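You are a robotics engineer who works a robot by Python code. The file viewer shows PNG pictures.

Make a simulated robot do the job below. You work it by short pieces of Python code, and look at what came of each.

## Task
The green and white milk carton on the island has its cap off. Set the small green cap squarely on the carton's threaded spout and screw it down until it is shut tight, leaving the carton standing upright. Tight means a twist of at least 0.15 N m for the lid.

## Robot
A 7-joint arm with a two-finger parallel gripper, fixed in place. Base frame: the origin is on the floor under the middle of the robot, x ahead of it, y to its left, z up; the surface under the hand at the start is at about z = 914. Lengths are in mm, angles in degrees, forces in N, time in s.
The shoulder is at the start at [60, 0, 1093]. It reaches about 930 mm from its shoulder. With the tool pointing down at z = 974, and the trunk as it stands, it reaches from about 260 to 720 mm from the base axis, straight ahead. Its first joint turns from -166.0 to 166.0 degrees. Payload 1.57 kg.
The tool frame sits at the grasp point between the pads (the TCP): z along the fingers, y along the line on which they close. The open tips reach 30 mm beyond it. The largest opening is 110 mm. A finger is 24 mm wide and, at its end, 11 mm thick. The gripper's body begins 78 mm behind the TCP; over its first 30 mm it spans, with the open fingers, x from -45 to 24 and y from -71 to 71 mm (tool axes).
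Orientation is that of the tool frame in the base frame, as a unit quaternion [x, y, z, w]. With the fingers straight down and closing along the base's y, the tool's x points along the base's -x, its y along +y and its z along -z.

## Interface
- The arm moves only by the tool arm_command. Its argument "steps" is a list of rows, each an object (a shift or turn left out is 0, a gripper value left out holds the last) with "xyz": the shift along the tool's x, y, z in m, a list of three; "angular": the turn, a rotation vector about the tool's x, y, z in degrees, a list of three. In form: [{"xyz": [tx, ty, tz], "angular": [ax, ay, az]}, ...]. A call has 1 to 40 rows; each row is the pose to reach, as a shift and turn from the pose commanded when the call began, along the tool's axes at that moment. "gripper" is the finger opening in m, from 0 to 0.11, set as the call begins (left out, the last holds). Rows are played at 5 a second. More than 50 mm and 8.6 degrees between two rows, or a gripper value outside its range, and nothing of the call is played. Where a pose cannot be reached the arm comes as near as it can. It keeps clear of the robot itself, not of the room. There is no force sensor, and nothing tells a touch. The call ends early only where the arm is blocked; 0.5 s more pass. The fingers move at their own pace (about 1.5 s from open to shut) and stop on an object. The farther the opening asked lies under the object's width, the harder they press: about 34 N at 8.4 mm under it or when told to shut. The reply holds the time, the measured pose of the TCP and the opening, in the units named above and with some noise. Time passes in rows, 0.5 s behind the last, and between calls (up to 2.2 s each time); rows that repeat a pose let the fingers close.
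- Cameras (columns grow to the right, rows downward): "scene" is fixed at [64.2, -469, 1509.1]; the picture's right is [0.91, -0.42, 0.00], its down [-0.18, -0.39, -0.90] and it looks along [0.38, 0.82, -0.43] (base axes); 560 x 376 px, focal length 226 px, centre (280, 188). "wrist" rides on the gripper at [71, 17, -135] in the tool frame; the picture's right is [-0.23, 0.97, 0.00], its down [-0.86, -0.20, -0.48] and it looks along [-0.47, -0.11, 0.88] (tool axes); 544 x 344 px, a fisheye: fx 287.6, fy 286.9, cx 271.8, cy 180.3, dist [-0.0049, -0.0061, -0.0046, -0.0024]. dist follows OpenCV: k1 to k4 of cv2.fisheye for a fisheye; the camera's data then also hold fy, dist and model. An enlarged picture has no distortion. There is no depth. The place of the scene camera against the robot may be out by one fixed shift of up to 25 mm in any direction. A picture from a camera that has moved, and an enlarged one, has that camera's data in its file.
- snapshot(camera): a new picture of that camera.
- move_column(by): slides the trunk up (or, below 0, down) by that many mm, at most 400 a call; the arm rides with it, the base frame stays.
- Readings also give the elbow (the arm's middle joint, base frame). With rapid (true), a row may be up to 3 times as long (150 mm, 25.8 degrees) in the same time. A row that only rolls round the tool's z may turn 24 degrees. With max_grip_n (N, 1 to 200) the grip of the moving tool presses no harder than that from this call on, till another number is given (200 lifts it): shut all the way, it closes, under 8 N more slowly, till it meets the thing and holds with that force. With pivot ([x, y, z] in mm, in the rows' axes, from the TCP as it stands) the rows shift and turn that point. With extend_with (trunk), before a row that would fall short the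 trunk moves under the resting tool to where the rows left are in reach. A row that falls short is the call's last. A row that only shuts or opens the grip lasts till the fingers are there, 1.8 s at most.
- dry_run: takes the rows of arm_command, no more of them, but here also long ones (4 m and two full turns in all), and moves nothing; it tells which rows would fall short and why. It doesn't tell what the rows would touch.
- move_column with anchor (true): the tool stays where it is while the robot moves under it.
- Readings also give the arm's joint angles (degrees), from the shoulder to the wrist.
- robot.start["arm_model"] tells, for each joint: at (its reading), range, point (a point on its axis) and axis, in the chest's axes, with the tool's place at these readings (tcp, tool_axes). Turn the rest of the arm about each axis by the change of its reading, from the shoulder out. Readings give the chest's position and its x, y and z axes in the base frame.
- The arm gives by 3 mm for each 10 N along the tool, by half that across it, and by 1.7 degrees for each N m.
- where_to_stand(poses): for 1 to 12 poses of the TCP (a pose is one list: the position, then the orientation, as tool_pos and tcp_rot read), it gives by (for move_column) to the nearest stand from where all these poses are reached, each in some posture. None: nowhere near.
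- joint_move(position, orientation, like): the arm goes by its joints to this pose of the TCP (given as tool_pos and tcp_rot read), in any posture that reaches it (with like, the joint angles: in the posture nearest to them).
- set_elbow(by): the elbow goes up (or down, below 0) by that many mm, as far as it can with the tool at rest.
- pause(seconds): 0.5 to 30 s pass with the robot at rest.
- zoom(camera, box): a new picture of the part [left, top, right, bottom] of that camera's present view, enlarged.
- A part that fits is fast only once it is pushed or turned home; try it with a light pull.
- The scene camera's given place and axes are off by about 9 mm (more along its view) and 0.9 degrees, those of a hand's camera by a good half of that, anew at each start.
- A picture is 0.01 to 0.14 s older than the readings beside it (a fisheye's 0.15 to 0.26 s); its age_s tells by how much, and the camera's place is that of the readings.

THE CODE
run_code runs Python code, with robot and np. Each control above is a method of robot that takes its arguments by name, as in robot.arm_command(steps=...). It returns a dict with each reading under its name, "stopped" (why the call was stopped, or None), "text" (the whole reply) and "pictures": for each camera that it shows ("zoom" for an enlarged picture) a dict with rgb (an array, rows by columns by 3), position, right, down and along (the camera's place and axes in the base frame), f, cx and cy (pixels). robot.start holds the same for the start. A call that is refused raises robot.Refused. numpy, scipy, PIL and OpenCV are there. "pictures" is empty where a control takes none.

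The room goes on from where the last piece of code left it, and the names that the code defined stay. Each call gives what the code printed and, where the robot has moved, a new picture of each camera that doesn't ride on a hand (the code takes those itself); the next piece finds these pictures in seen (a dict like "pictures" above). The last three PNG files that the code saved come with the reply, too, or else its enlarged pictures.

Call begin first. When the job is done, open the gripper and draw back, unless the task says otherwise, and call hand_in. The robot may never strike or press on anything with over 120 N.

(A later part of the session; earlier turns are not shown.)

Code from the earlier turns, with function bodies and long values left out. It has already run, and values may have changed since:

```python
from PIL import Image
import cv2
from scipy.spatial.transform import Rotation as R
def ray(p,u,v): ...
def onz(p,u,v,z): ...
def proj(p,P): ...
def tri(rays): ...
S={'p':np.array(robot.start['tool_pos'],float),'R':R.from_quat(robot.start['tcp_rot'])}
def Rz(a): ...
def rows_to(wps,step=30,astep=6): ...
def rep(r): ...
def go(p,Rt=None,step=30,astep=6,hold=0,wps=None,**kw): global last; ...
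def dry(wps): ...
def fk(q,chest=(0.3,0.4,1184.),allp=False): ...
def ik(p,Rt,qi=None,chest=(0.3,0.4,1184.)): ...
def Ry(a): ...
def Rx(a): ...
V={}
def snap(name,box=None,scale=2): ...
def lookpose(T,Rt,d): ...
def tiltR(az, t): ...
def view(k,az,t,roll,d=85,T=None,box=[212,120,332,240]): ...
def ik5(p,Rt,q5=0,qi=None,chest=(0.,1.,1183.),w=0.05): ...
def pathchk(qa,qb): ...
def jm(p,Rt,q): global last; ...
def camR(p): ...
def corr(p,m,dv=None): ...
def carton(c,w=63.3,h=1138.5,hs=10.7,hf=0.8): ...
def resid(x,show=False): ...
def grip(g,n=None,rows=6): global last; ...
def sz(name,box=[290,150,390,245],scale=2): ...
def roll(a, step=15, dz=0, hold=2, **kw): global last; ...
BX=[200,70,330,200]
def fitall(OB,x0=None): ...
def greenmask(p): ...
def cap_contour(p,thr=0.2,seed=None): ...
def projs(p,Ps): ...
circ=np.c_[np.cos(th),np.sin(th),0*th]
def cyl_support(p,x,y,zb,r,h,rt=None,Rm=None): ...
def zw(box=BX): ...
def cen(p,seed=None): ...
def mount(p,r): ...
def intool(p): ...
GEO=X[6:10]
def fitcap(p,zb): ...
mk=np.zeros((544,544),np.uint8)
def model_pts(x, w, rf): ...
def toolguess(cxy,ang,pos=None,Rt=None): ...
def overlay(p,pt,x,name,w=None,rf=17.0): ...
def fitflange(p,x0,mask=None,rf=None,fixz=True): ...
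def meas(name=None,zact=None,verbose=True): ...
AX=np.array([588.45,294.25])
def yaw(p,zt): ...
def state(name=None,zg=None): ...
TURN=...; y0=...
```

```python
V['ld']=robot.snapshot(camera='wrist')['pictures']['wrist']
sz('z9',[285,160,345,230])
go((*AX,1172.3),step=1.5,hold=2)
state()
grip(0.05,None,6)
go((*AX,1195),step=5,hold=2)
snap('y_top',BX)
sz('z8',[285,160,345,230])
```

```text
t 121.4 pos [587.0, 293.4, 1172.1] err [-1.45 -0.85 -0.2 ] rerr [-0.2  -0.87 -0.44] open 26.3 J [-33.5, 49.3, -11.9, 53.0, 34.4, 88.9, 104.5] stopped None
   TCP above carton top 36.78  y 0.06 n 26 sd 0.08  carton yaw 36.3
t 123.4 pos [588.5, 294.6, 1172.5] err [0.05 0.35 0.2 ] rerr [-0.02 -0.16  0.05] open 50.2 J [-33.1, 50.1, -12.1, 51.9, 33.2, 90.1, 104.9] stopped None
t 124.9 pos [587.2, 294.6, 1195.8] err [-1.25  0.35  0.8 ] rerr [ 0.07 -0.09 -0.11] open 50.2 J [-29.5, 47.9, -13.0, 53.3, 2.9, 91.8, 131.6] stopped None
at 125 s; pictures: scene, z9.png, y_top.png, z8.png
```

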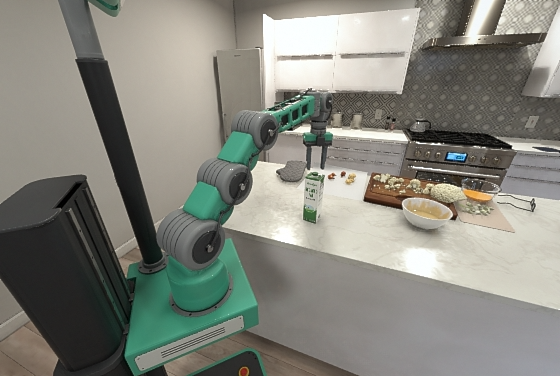

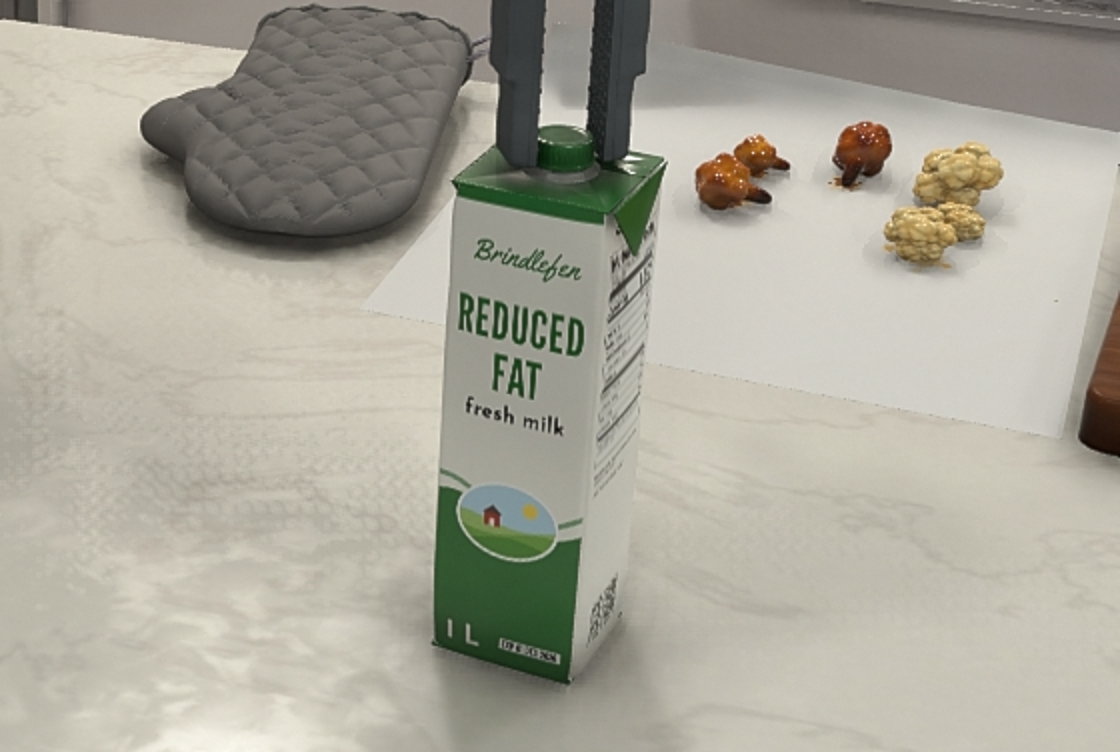

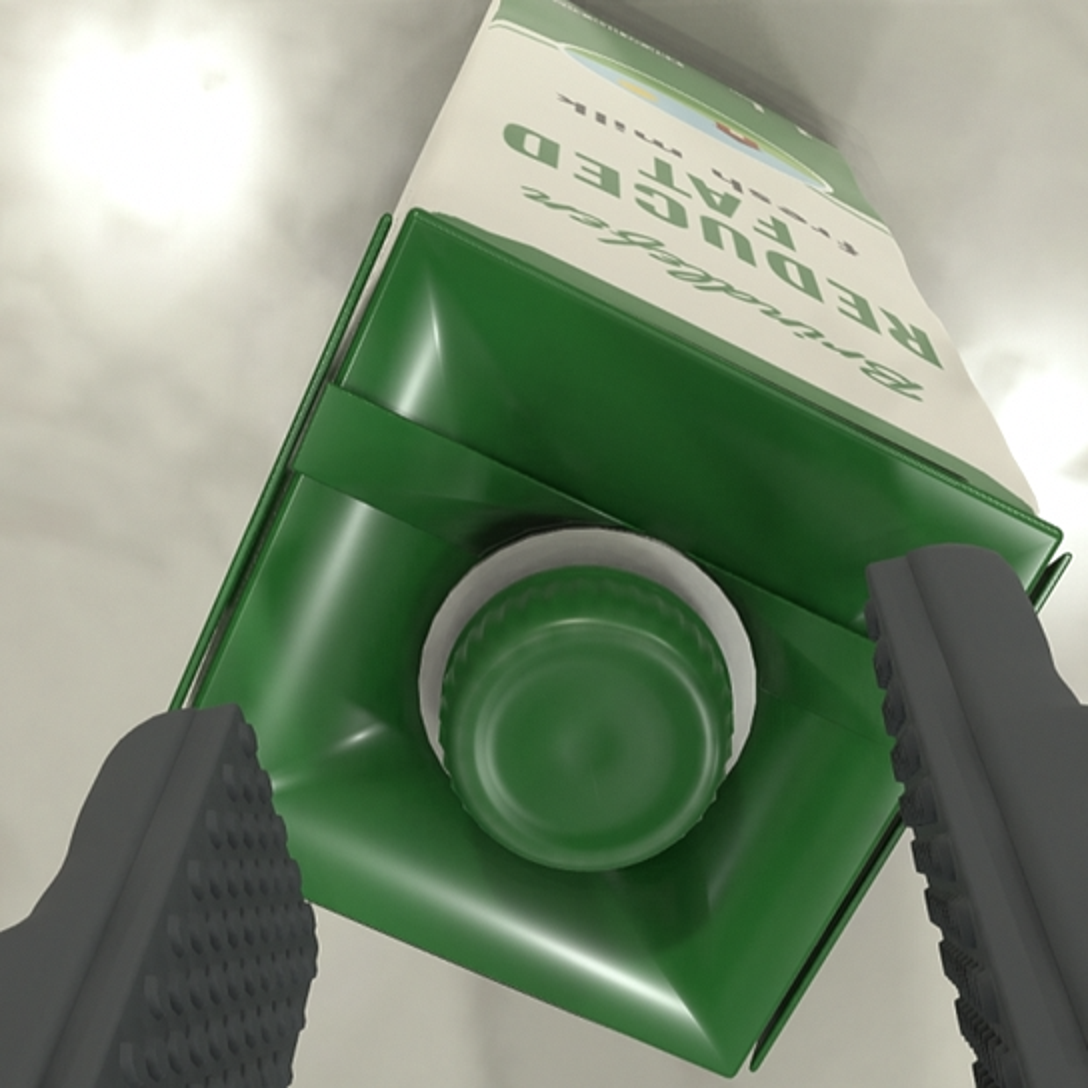

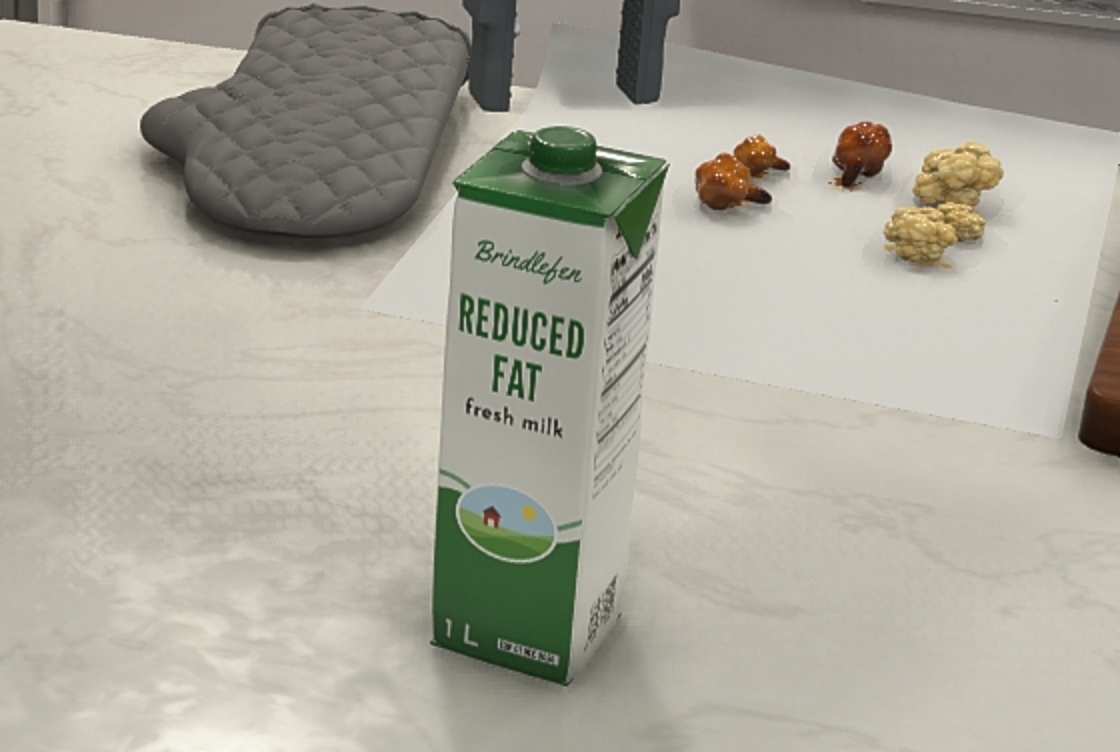

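```python
mk50=np.zeros((544,544),np.uint8)
cv2.fillPoly(mk50,[(np.array([(0,1088),(0,900),(90,740),(170,690),(260,685),(340,930),(320,1088)])/2).astype(np.int32),(np.array([(845,560),(950,525),(1030,560),(1088,680),(1088,1088),(940,1088)])/2).astype(np.int32)],1)
def centre(name=None):
    p=zw();x0=toolguess(AX,-16.24)
    m=mk50.copy();pt=intool(p)
    P=np.r_[circ*13.9+[x0[0],x0[1],x0[2]-4],circ*13.9+[x0[0],x0[1],x0[2]-15]]
    cv2.fillConvexPoly(m,cv2.convexHull(projs(pt,P).astype(np.int32)),1)
    x,n_,sd_=fitflange(p,x0,m,rf=16.0)
    w=(S['p']+S['R'].apply(x[:3]))[:2];print('   flange',x,n_,round(sd_,3),'world',w)
    if name:V[name]=p;overlay(p,pt,np.r_[x[:3],x0[3]],name,rf=16.)
    return w
r=robot.move_column(by=-35,anchor=True);print(r['text']);rep(r)
roll(-120,step=15,hold=3)
snap('y_top',BX)
```

```text
clock: 126.1
tool_pos: [588.0, 294.5, 1195.5]
tcp_rot: [0.793, 0.609, 0.001, 0.001]
opening: 50.2
joint angles: [-29.1, 51.5, -15.3, 44.8, 0.1, 98.9, 134.1]
elbow: [275.5, 120.8, 1345.6]
trunk travel left (down, up): [-549.0, 41.0]
chest position: [-0.4, -0.9, 1143.4]
chest axes: [[1.0, 0.0, 0.0001], [0.0, 1.0, -0.0001], [-0.0001, 0.0001, 1.0]]
t 126.1 pos [588.0, 294.5, 1195.5] err [-0.45  0.25  0.5 ] rerr [-0.02 -0.16  0.05] open 50.2 J [-29.1, 51.5, -15.3, 44.8, 0.1, 98.9, 134.1] stopped None
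t 128.3 pos [588.5, 294.6, 1195.8] err [0.05 0.35 0.8 ] rerr [ 0.24 -0.08  0.17] open 50.2 J [-29.2, 50.1, -12.6, 43.7, 1.4, 98.7, 12.8] stopped None
at 128 s; pictures: scene, y_top.png
```

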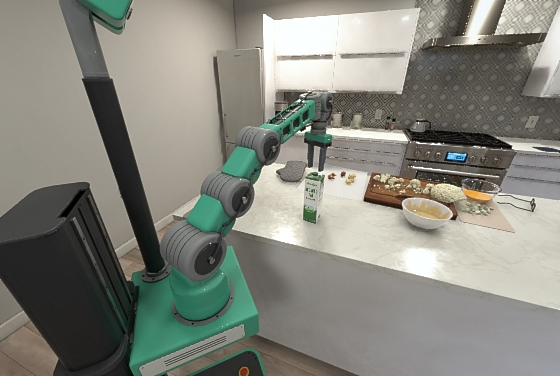

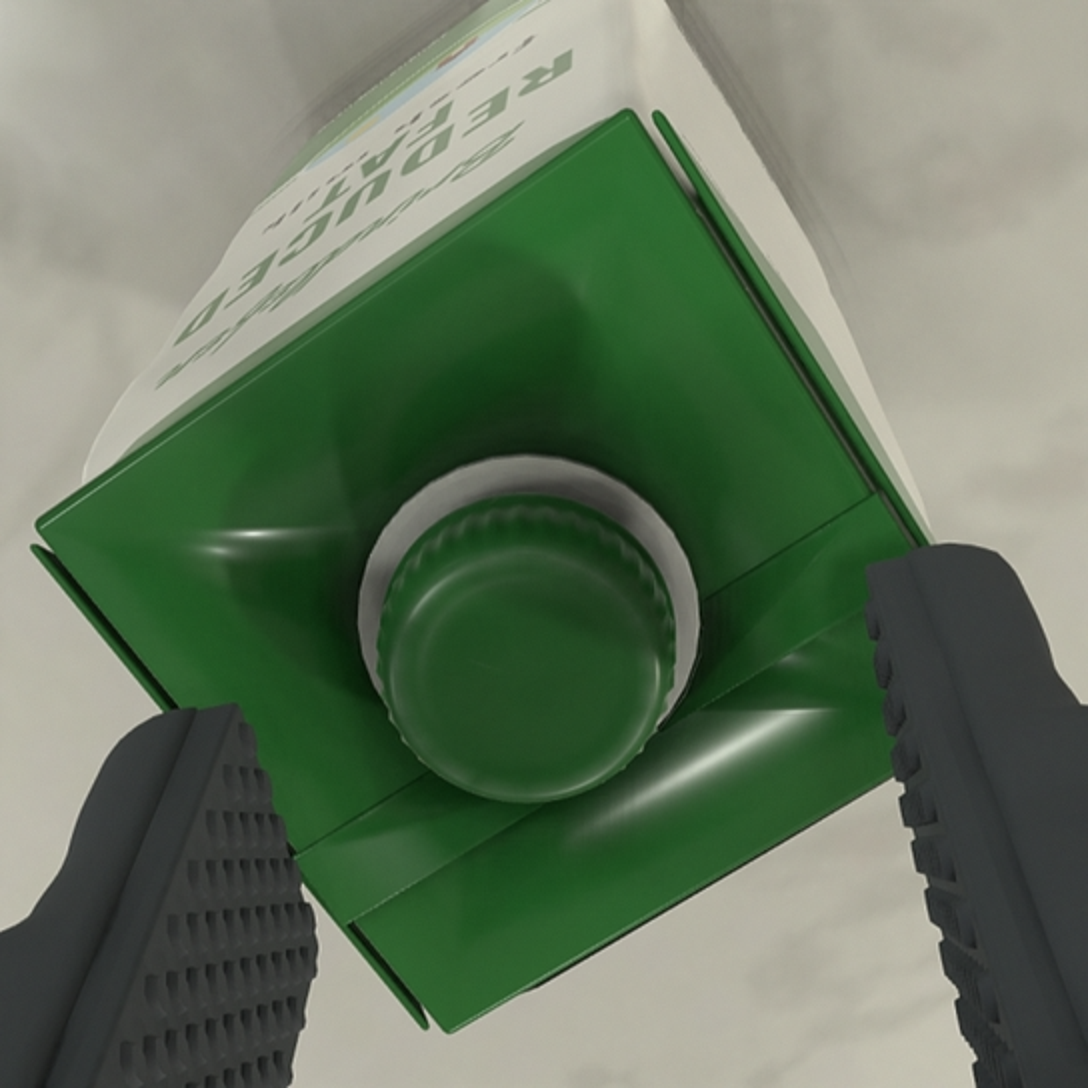

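```python
pt=intool(V['y_top']);o,d=ray(pt,529/2,618/2);zt=1195-GEO[1]-GEO[3];q=o+d*(zt-o[2])/d[2]
AX=(S['p']+S['R'].apply(q))[:2];print(AX)
AX=centre()
go((*AX,1185),step=3,hold=3);AX=centre()
go((*AX,1171),step=3,hold=3);w=centre('y2');print(w-AX)
def yawerr(r): return (R.from_quat(r['tcp_rot'])*S['R'].inv()).as_rotvec(degrees=True)
base=[]
for i in range(8):
    r=roll(1.5,hold=1);base.append(yawerr(r))
print(np.mean(base,0),np.std(base,0))
```

```text
[586.64 289.44]
   flange [ 2.63 -4.37 60.37 16.  ] 51 0.039 world [587.04 289.35]
t 129.8 pos [586.3, 289.4, 1185.5] err [-0.74  0.05  0.5 ] rerr [0.23 0.03 0.06] open 50.2 J [-29.0, 47.2, -11.4, 48.4, 2.2, 95.7, 11.8] stopped None
   flange [-0.21  0.56 50.37 16.  ] 51 0.038 world [587.09 289.95]
t 131.5 pos [586.9, 289.5, 1171.7] err [-0.19 -0.45  0.7 ] rerr [ 0.24 -0.08  0.06] open 50.2 J [-29.2, 46.0, -10.4, 51.1, 3.8, 93.1, 10.5] stopped None
   flange [ 0.23 -0.03 36.37 16.  ] 51 0.059 world [586.87 289.86]
[-0.22 -0.09]
t 132.0 pos [586.9, 289.6, 1171.6] err [-0.19 -0.35  0.6 ] rerr [ 0.24 -0.09 -0.06] open 50.2 J [-29.2, 46.1, -10.3, 51.0, 3.9, 93.1, 11.9] stopped None
t 132.5 pos [586.9, 289.8, 1171.5] err [-0.19 -0.15  0.5 ] rerr [ 0.23  0.02 -0.07] open 50.2 J [-29.3, 46.1, -10.3, 51.0, 3.9, 93.1, 13.4] stopped None
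t 133.0 pos [587.0, 290.0, 1171.3] err [-0.09  0.05  0.3 ] rerr [ 0.11  0.01 -0.06] open 50.2 J [-29.3, 46.1, -10.3, 51.0, 4.0, 93.1, 14.9] stopped None
t 133.5 pos [586.5, 289.1, 1171.2] err [-0.59 -0.85  0.2 ] rerr [ 0.23  0.02 -0.17] open 50.2 J [-29.3, 45.8, -10.2, 51.3, 4.5, 92.9, 15.9] stopped None
t 134.0 pos [587.2, 290.3, 1171.5] err [0.11 0.35 0.5 ] rerr [0.22 0.13 0.07] open 50.2 J [-29.3, 45.9, -10.2, 51.3, 4.5, 92.9, 17.1] stopped None
t 134.7 pos [587.3, 290.5, 1171.9] err [0.21 0.55 0.9 ] rerr [ 0.22  0.13 -0.04] open 50.2 J [-29.3, 46.0, -10.3, 51.2, 4.4, 93.0, 18.9] stopped None
t 135.2 pos [587.2, 290.8, 1171.6] err [0.11 0.85 0.6 ] rerr [ 0.23  0.01 -0.03] open 50.2 J [-29.3, 46.0, -10.3, 51.1, 4.4, 93.0, 20.4] stopped None
t 135.7 pos [586.7, 289.9, 1171.5] err [-0.39 -0.05  0.5 ] rerr [ 0.23  0.01 -0.02] open 50.2 J [-29.3, 45.7, -10.2, 51.5, 4.9, 92.9, 21.5] stopped None
[ 0.21  0.03 -0.05] [0.04 0.07 0.06]
at 136 s; pictures: scene, y2.png
```

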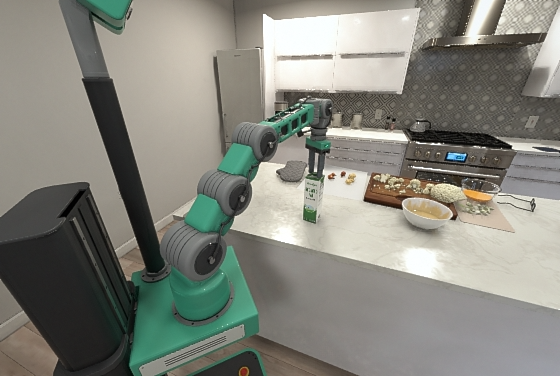

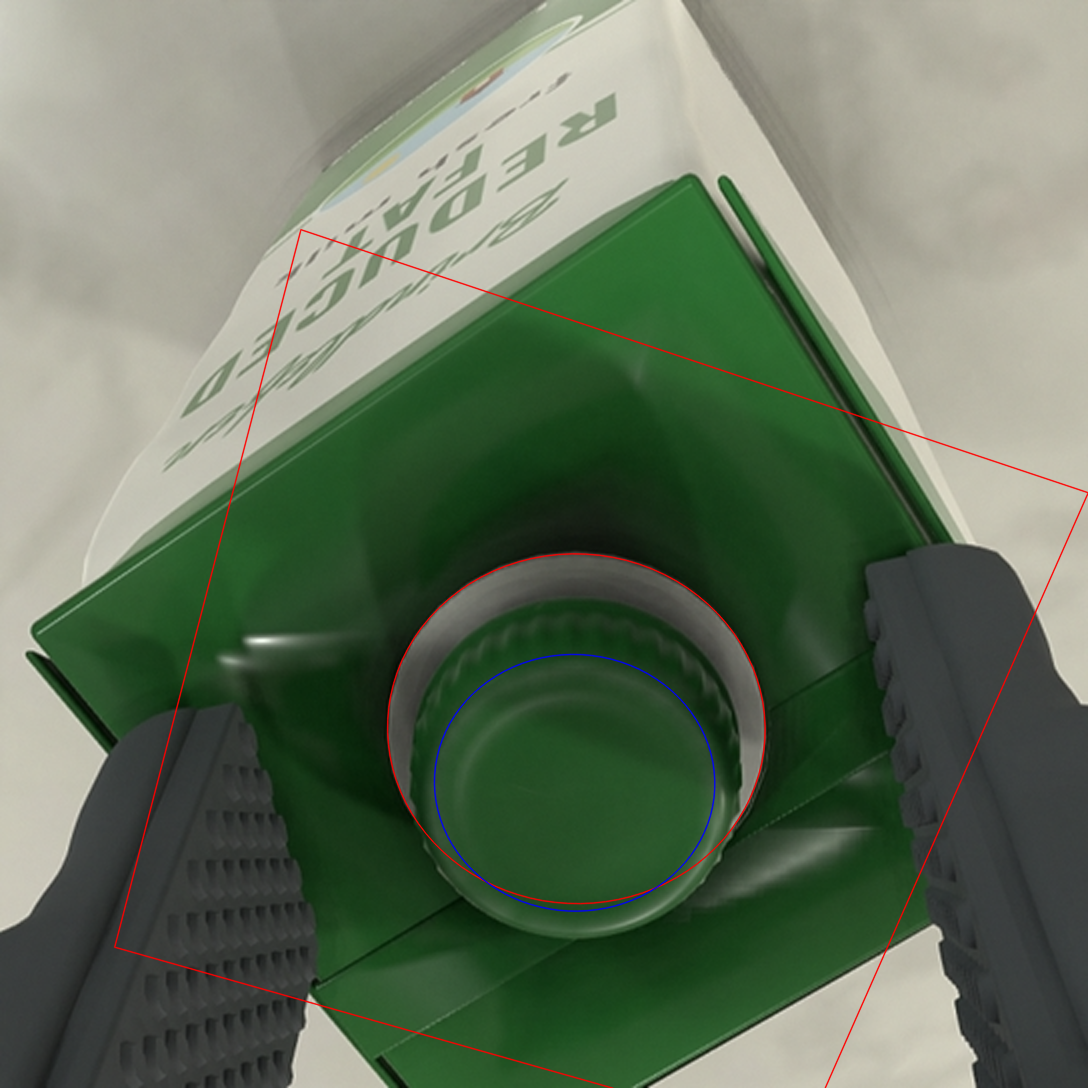

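```python
go((*AX,1170),step=1,hold=2)
grip(0.0,10,6);grip(0.0,200,4)
def st2(name=None):
    p=zw();x,n_,sd_=fitflange(p,[-.1,.1,35.5],mk,rf=16.0);zi=35.5+(x[0]+0.1)/0.41
    a=yaw(p,35.5);d=S['R'].apply(Rz(a).apply([1,0,0]));wa=(np.degrees(np.arctan2(d[1],d[0])))%90-90
    print('      height %.2f rel angle %.1f carton yaw %.1f'%(zi,a,wa))
    if name:V[name]=p;Image.fromarray(p['rgb']).resize((1088,1088),Image.BICUBIC).save(name+'.png')
    return zi,a,wa
st2('g0')
go((*AX,1162.5),step=1.5,hold=3);st2()
L=[]
for i in range(8):
    r=roll(1.5,hold=1);L.append(yawerr(r));st2()
print(np.array(L))
st2('g1')
```

```text
t 136.4 pos [586.8, 290.0, 1171.5] err [-0.29  0.05  1.5 ] rerr [ 0.23  0.01 -0.02] open 50.2 J [-29.3, 45.7, -10.2, 51.5, 4.8, 92.9, 21.5] stopped None
t 139.6 pos [586.9, 290.2, 1171.0] err [-0.19  0.25  1.  ] rerr [ 0.23  0.01 -0.02] open 26.5 J [-29.3, 45.8, -10.2, 51.5, 4.1, 92.8, 22.2] stopped None
t 141.2 pos [587.5, 288.1, 1169.6] err [ 0.41 -1.85 -0.4 ] rerr [0.33 0.35 0.21] open 25.9 J [-29.4, 46.3, -10.3, 50.8, 6.6, 93.4, 19.8] stopped None
Traceback (most recent call last):
  File "code40", line 9, in <module>
    st2('g0')
    ~~~^^^^^^
  File "code40", line 4, in st2
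    p=zw();x,n_,sd_=fitflange(p,[-.1,.1,35.5],mk,rf=16.0);zi=35.5+(x[0]+0.1)/0.41
                    ~~~~~~~~~^^^^^^^^^^^^^^^^^^^^^^^^^^^^
  File "code31", line 43, in fitflange
    ss=least_squares(f,x,loss='soft_l1',f_scale=.1);x=ss.x
  File "code31", line 40, in f
    o=np.array(pt['position']);D=np.c_[(E[:,0]-pt['cx'])/pt['f'],(E[:,1]-pt['cy'])/pt['f'],np.ones(len(E))]@camR(pt).T
                                        ~^^^^^
IndexError: too many indices for array: array is 1-dimensional, but 2 were indexed
at 142 s; pictures: scene, 215_zoom.png
```

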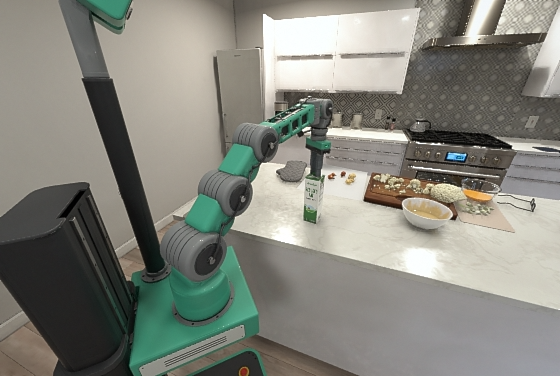

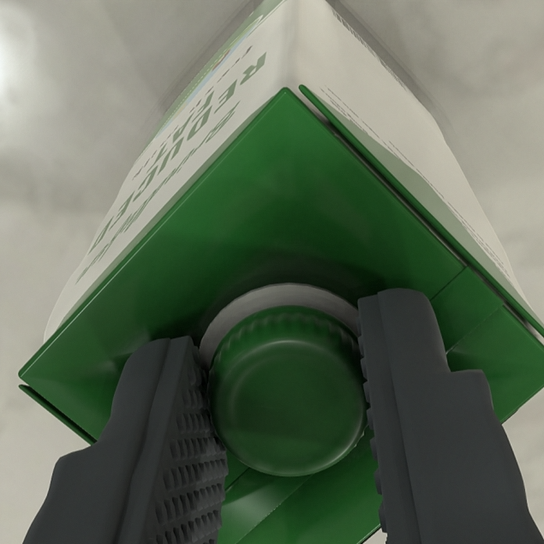

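```python
def st2(name=None):
    p=zw();a=yaw(p,35.3);d=S['R'].apply(Rz(a).apply([1,0,0]));wa=(np.degrees(np.arctan2(d[1],d[0])))%90-90
    col=p['rgb'][265:305,280:296].astype(float).mean(1);gv=col[:,0]+col[:,2];dg=np.gradient(gv)
    j=dg.argmax();w_=np.clip(dg[max(j-3,0):j+4],0,None);e=265+(np.arange(max(j-3,0),max(j-3,0)+len(w_))*w_).sum()/w_.sum()
    print('      flange row %.2f rel angle %.1f carton yaw %.1f'%(e,a,wa))
    if name:V[name]=p;Image.fromarray(p['rgb']).resize((1088,1088),Image.BICUBIC).save(name+'.png')
    return e,a,wa
st2('g0')
go((*AX,1162.5),step=1.5,hold=3);st2()
L=[]
for i in range(8):
    r=roll(1.5,hold=1);L.append(yawerr(r));st2()
print(np.array(L))
st2('g1')
```

```text
flange row 284.57 rel angle 57.3 carton yaw -54.3
t 145.5 pos [585.8, 288.6, 1169.3] err [-1.29 -1.35  6.8 ] rerr [-0.11 -0.35  0.21] open 25.9 J [-28.2, 45.3, -10.1, 52.4, -4.0, 92.2, 29.0] stopped None
      flange row 286.87 rel angle 57.5 carton yaw -54.5
t 148.0 pos [585.8, 286.9, 1170.4] err [-1.29 -3.05  7.9 ] rerr [ 0.23 -0.23  0.56] open 25.9 J [-28.8, 45.4, -10.1, 52.2, 1.1, 92.4, 25.6] stopped None
      flange row 290.37 rel angle 57.7 carton yaw -56.2
t 150.5 pos [583.9, 292.9, 1170.1] err [-3.19  2.95  7.6 ] rerr [-0.11 -0.23  0.11] open 26.2 J [-28.7, 45.4, -10.2, 52.1, -3.1, 92.5, 31.7] stopped None
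      flange row 293.22 rel angle 58.1 carton yaw -58.1
t 152.9 pos [586.9, 290.8, 1170.5] err [-0.19  0.85  8.  ] rerr [ 0.46 -0.01  0.24] open 26.1 J [-29.6, 46.0, -10.1, 51.2, 6.1, 92.8, 24.6] stopped None
      flange row 296.88 rel angle 58.3 carton yaw -59.8
t 155.3 pos [587.9, 287.2, 1169.9] err [ 0.81 -2.75  7.4 ] rerr [ 0.23 -0.12  0.48] open 26.2 J [-29.2, 45.8, -10.1, 51.5, 4.2, 92.8, 27.6] stopped None
      flange row 298.72 rel angle 58.5 carton yaw -61.5
t 157.7 pos [586.1, 289.1, 1169.3] err [-0.99 -0.85  6.8 ] rerr [-0.01 -0.34  0.26] open 25.7 J [-28.3, 45.5, -10.0, 52.0, -4.2, 92.4, 36.7] stopped None
      flange row 300.49 rel angle 58.7 carton yaw -63.2
t 159.9 pos [585.9, 292.1, 1169.9] err [-1.19  2.15  7.4 ] rerr [ 0.1  -0.35  0.27] open 26.2 J [-29.1, 45.5, -10.0, 51.9, 0.7, 92.3, 34.2] stopped None
      flange row 302.25 rel angle 58.7 carton yaw -64.7
t 161.2 pos [585.9, 292.0, 1169.8] err [-1.19  2.05  7.3 ] rerr [ 0.21 -0.36  0.28] open 26.2 J [-29.3, 45.3, -9.9, 52.1, 1.7, 92.1, 34.7] stopped None
      flange row 303.18 rel angle 58.7 carton yaw -66.2
t 163.4 pos [585.1, 291.2, 1168.8] err [-1.99  1.25  6.3 ] rerr [-0.04 -0.46  0.4 ] open 25.8 J [-28.1, 45.4, -9.8, 51.8, -7.0, 92.3, 43.9] stopped None
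      flange row 303.62 rel angle 58.8 carton yaw -67.8
[[ 0.23 -0.23  0.56]
 [-0.11 -0.23  0.11]
 [ 0.46 -0.01  0.24]
 [ 0.23 -0.12  0.48]
 [-0.01 -0.34  0.26]
 [ 0.1  -0.35  0.27]
 [ 0.21 -0.36  0.28]
 [-0.04 -0.46  0.4 ]]
      flange row 303.60 rel angle 58.9 carton yaw -67.9
at 165 s; pictures: scene, g0.png, g1.png
```

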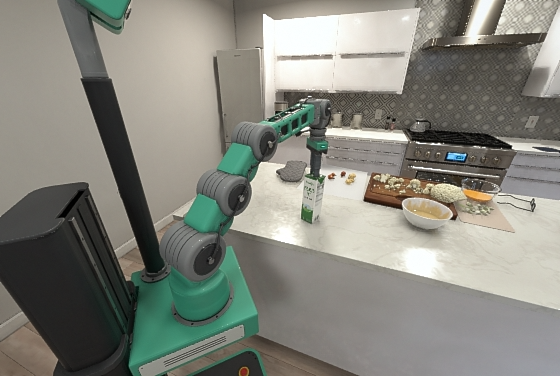

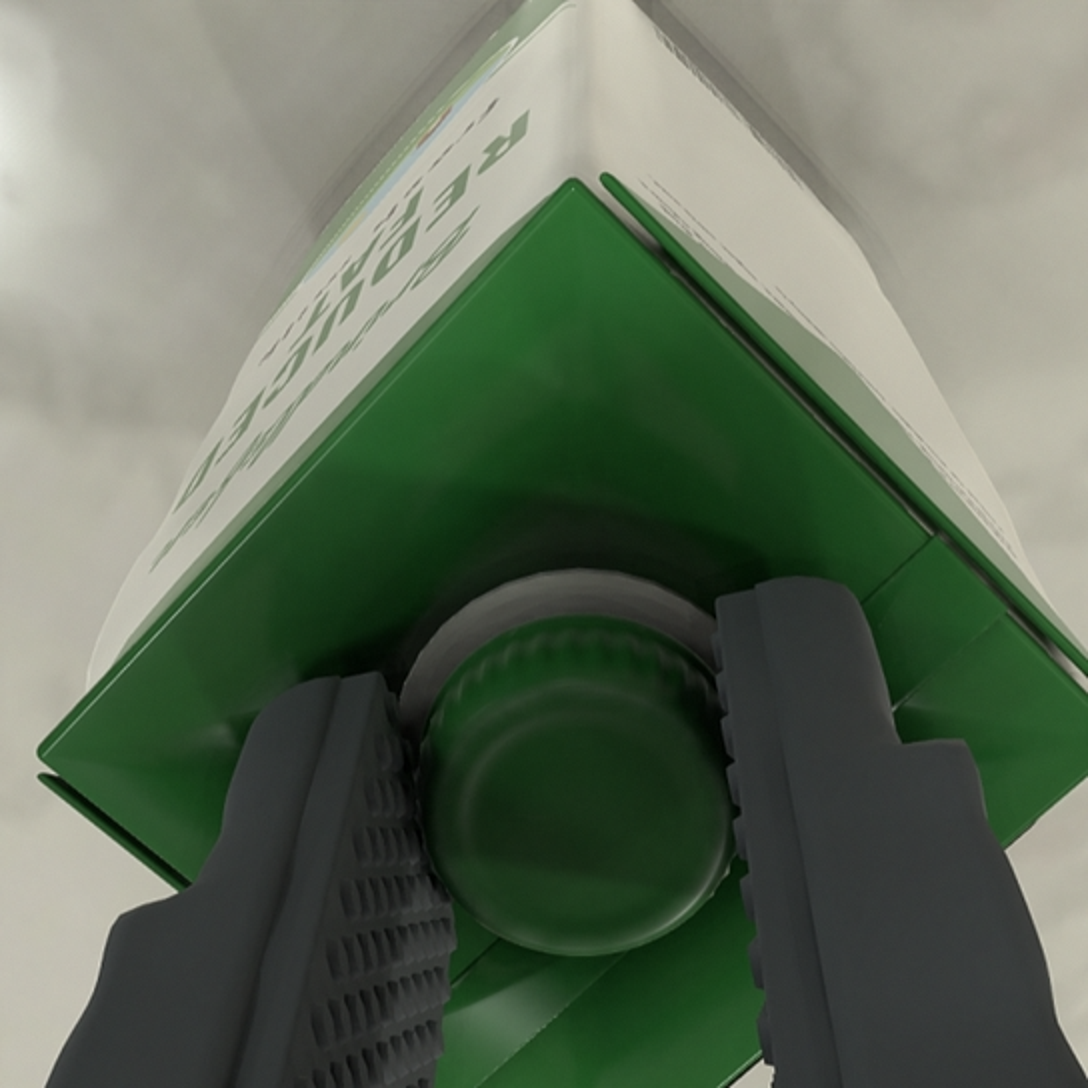

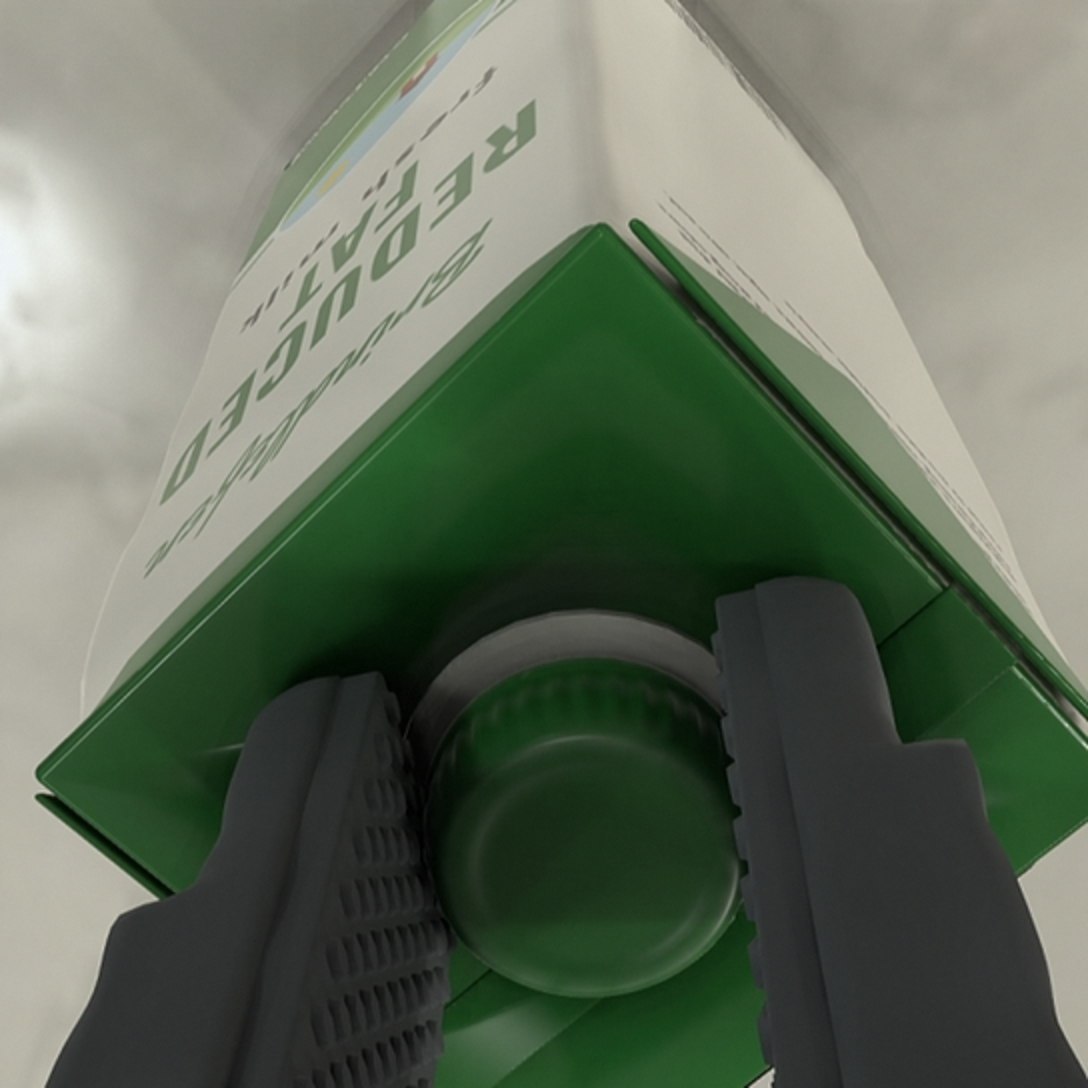

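```python
go((*AX,1170),step=1.5,hold=2,max_grip_n=30)
sz('z8',[285,160,345,230])
snap('g2')
r=robot.pause(seconds=1);rep(r)
```

```text
t 167.1 pos [588.7, 288.8, 1170.2] err [ 1.61 -1.15  0.2 ] rerr [-0.11  0.12 -0.06] open 25.9 J [-28.7, 46.1, -10.0, 50.8, -0.3, 93.2, 37.9] stopped None
t 170.5 pos [586.4, 292.8, 1170.2] err [-0.69  2.85  0.2 ] rerr [-0.12 -0.11 -0.06] open 25.9 J [-28.9, 45.8, -9.9, 51.4, -1.8, 92.8, 39.7] stopped None
at 171 s; pictures: scene, z8.png, g2.png
```

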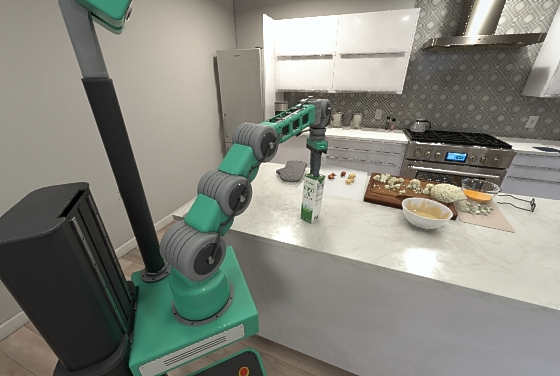

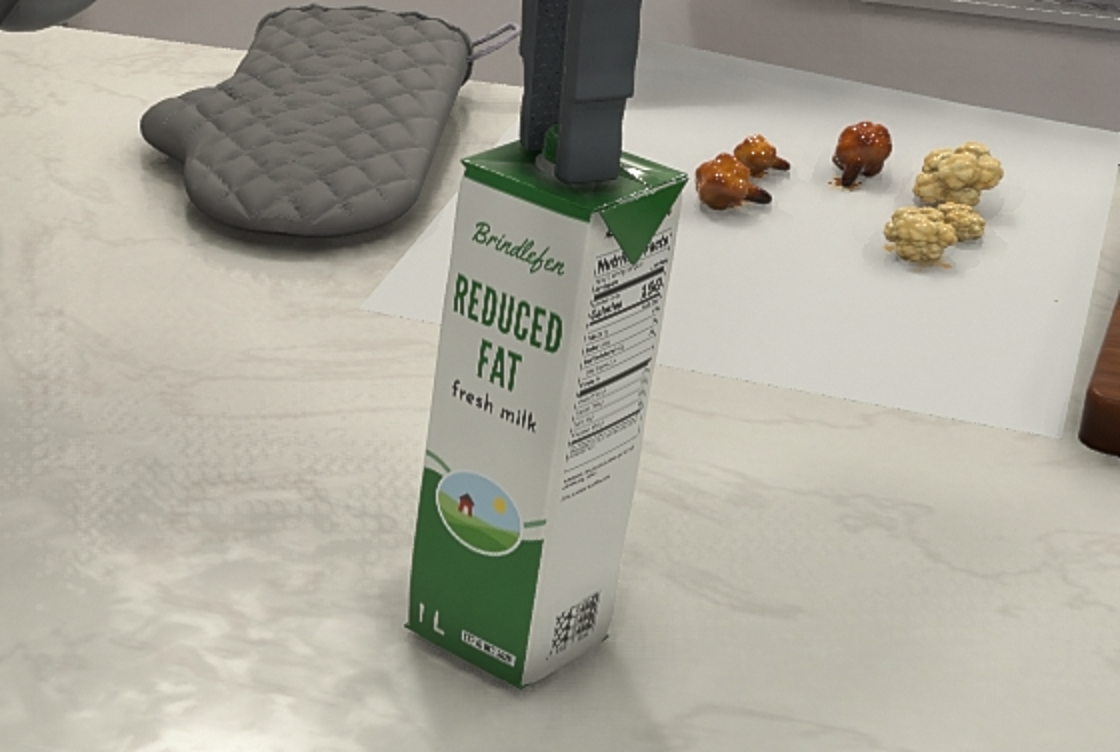

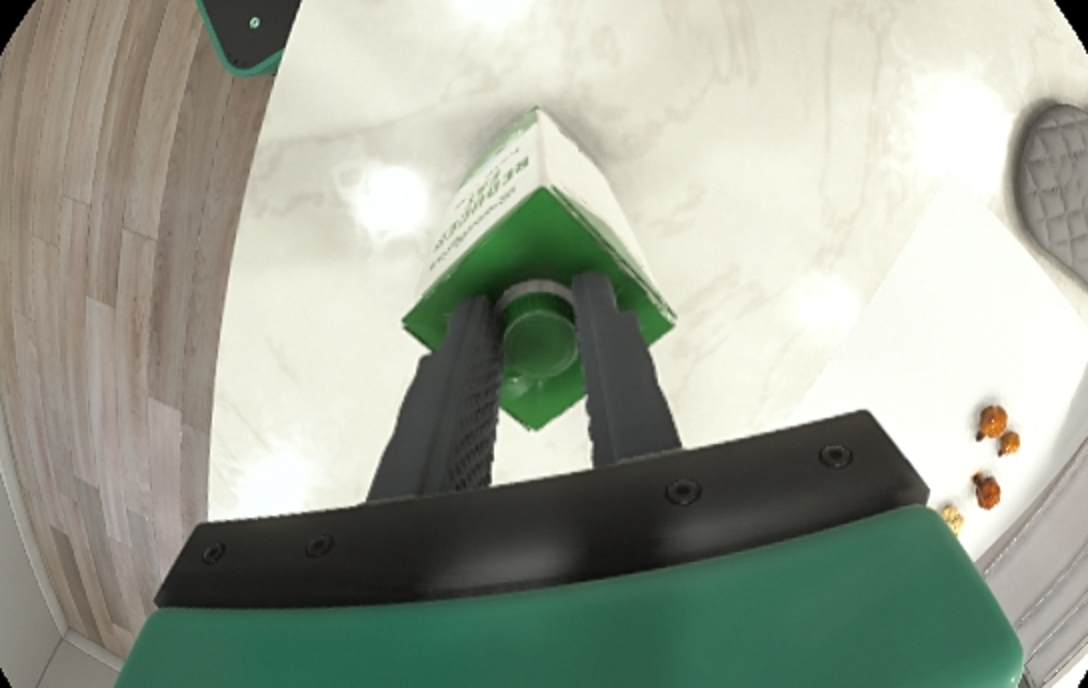

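```python
pt=intool(V['g2'])
def ontz(pt,u,v,z):o,d=ray(pt,u,v);return o+d*(z-o[2])/d[2]
b=ontz(pt,537/2,107/2,1170-917);t=ontz(pt,544/2,187/2,33)
print(b,t,b-t,S['R'].apply(b-t))
for uv in [(403,325),(677,320),(532,432)]:print(ontz(pt,uv[0]/2,uv[1]/2,35.5))
for k in ('z9','z8'):print(k)
print(onz(V['z8'],522/2,686/2,914),onz(V['z8'],405/2,627/2,917),onz(V['z8'],608/2,637/2,914))
print(onz(V['z8'],591/2,212/2,1135),onz(V['z8'],463/2,160/2,1137),onz(V['z8'],686/2,175/2,1133))
print(onz(V['z9'],570/2,683/2,914),onz(V['z9'],432/2,643/2,914),onz(V['z9'],606/2,213/2,1135),onz(V['z9'],452/2,181/2,1135))
```

```text
[ 56.93  10.38 253.  ] [40.66 11.77 33.  ] [ 16.27  -1.4  220.  ] [ -16.29    1.17 -220.  ]
[  5.69 -45.76  35.5 ]
[-13.36  45.7   35.5 ]
[-46.82 -12.91  35.5 ]
z9
z8
[554.27 253.62 914.  ] [528.88 310.25 917.  ] [608.65 269.95 914.  ]
[ 565.74  246.95 1135.  ] [ 545.21  309.25 1137.  ] [ 623.91  266.4  1133.  ]
[574.11 246.97 914.  ] [535.77 298.17 914.  ] [ 570.47  243.72 1135.  ] [ 532.56  296.19 1135.  ]
at 171 s; pictures: none, as the robot has not moved
```

```python
grip(0.0,5,3)
go((AX[0]-12,AX[1]+1,1168.5),step=2,hold=2)
sz('z9',[285,160,345,230])
grip(0.05,None,6)
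go((AX[0]-14,AX[1]+1,1192),step=5,hold=2)
sz('z8',[285,160,345,230])
snap('y_top',BX)
```

```text
t 174.5 pos [587.5, 290.9, 1169.7] err [ 0.41  0.95 -0.3 ] rerr [0.01 0.11 0.05] open 26.8 J [-29.1, 45.7, -10.0, 51.3, 2.2, 92.9, 35.8] stopped None
t 176.5 pos [575.6, 290.7, 1170.0] err [ 0.51 -0.25  1.5 ] rerr [0.   0.   0.05] open 26.8 J [-29.7, 42.2, -9.0, 56.0, 1.4, 90.8, 37.1] stopped None
t 178.5 pos [574.2, 291.5, 1168.8] err [-0.89  0.55  0.3 ] rerr [-0.11  0.01  0.05] open 50.5 J [-29.7, 42.2, -9.0, 55.9, 1.0, 90.8, 37.6] stopped None
t 180.0 pos [572.3, 292.2, 1193.4] err [-0.79  1.25  1.4 ] rerr [-0.11  0.01  0.05] open 50.5 J [-29.6, 43.5, -10.3, 52.0, 0.1, 94.8, 38.5] stopped None
at 180 s; pictures: scene, z9.png, z8.png, y_top.png
```

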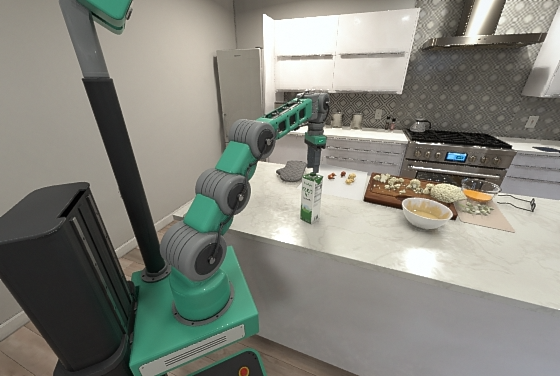

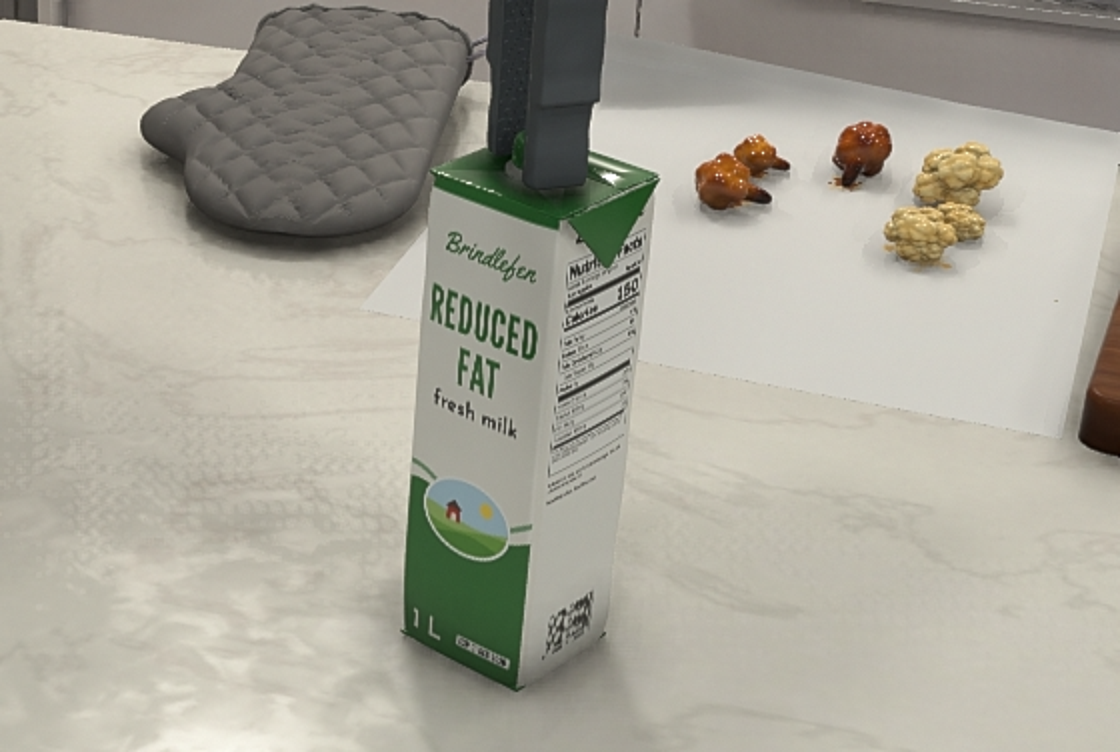

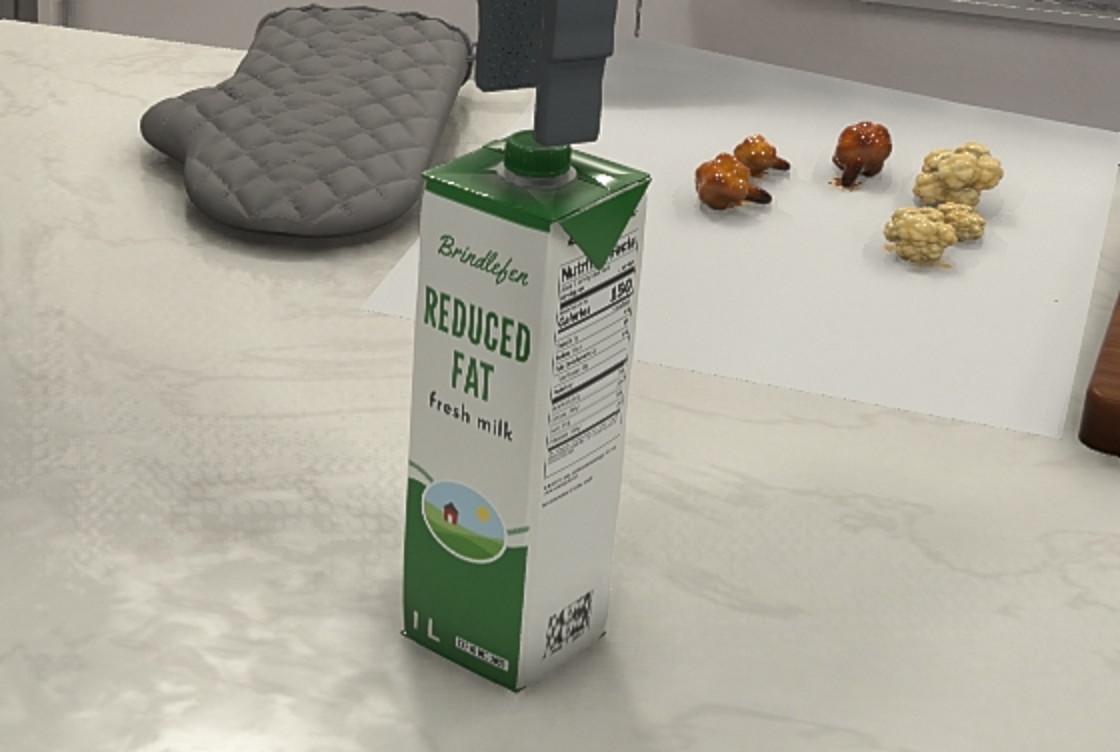

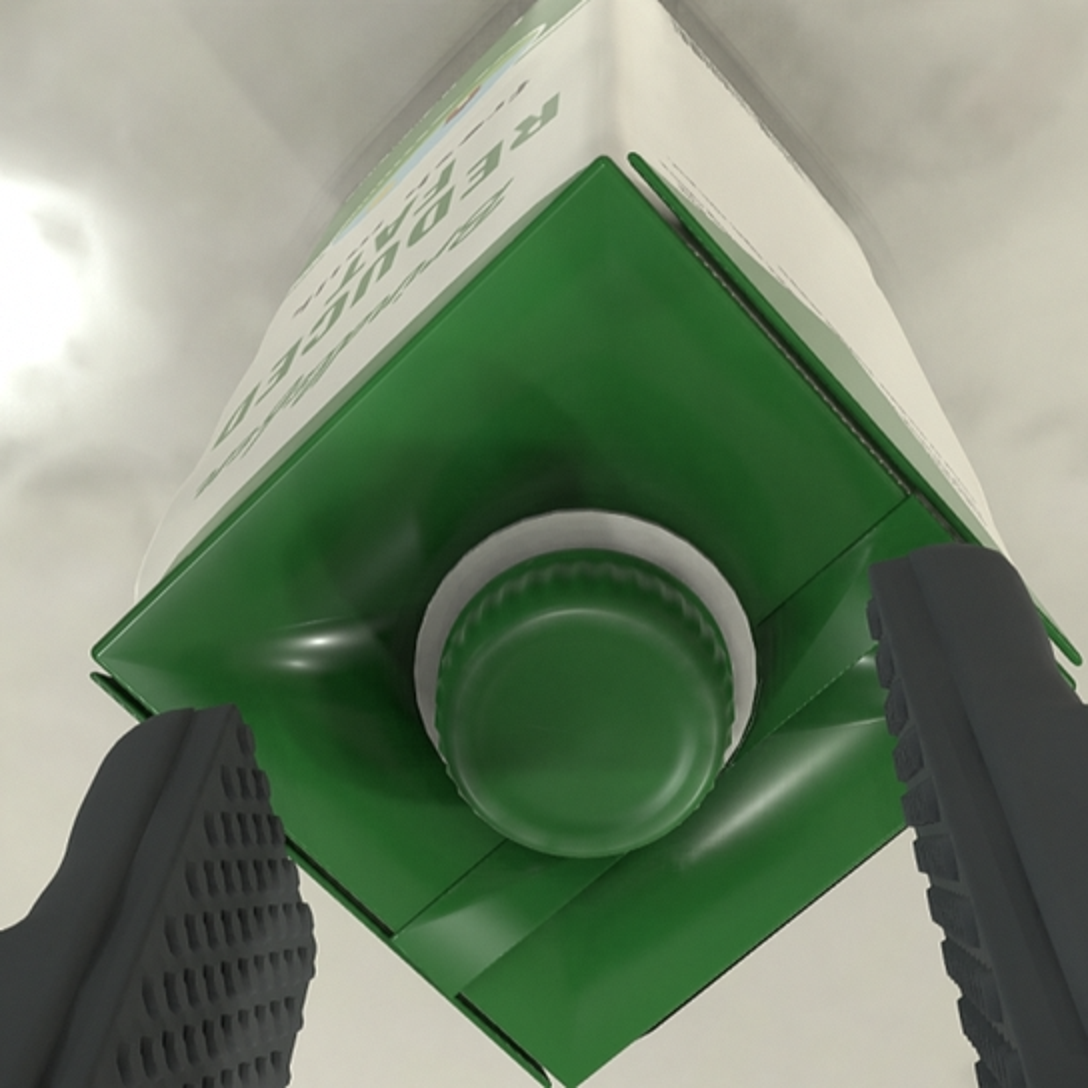

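```python
AX=S['p'][:2].copy()
AX=centre();AX=centre()
go((*AX,1180),step=4,hold=2)
r=robot.move_column(by=-50,anchor=True);rep(r);print(r['chest position'])
go((*AX,1170),step=2,hold=3);w=centre('y2');print(w-AX)
```

```text
flange [-2.65 -0.11 57.37 16.  ] 26 0.028 world [575.69 290.43]
   flange [-2.63 -0.13 57.37 16.  ] 51 0.033 world [575.67 290.41]
t 181.3 pos [576.7, 291.4, 1180.4] err [1.03 0.99 0.4 ] rerr [-0.11  0.01  0.05] open 50.5 J [-29.5, 43.2, -9.6, 53.4, 0.1, 93.0, 38.3] stopped None
t 182.8 pos [576.7, 291.0, 1180.6] err [1.03 0.59 0.6 ] rerr [-0.11  0.01  0.05] open 50.5 J [-29.4, 49.4, -13.2, 40.0, 0.0, 103.8, 38.3] stopped None
[0.5, -0.2, 1092.9]
t 184.5 pos [577.0, 290.8, 1170.4] err [1.33 0.39 0.4 ] rerr [-0.11  0.01  0.05] open 50.5 J [-29.5, 47.5, -12.3, 43.5, 0.0, 101.2, 38.4] stopped None
   flange [-0.54  0.07 35.37 16.  ] 50 0.059 world [576.22 290.39]
[ 0.55 -0.02]
at 185 s; pictures: scene, y2.png
```

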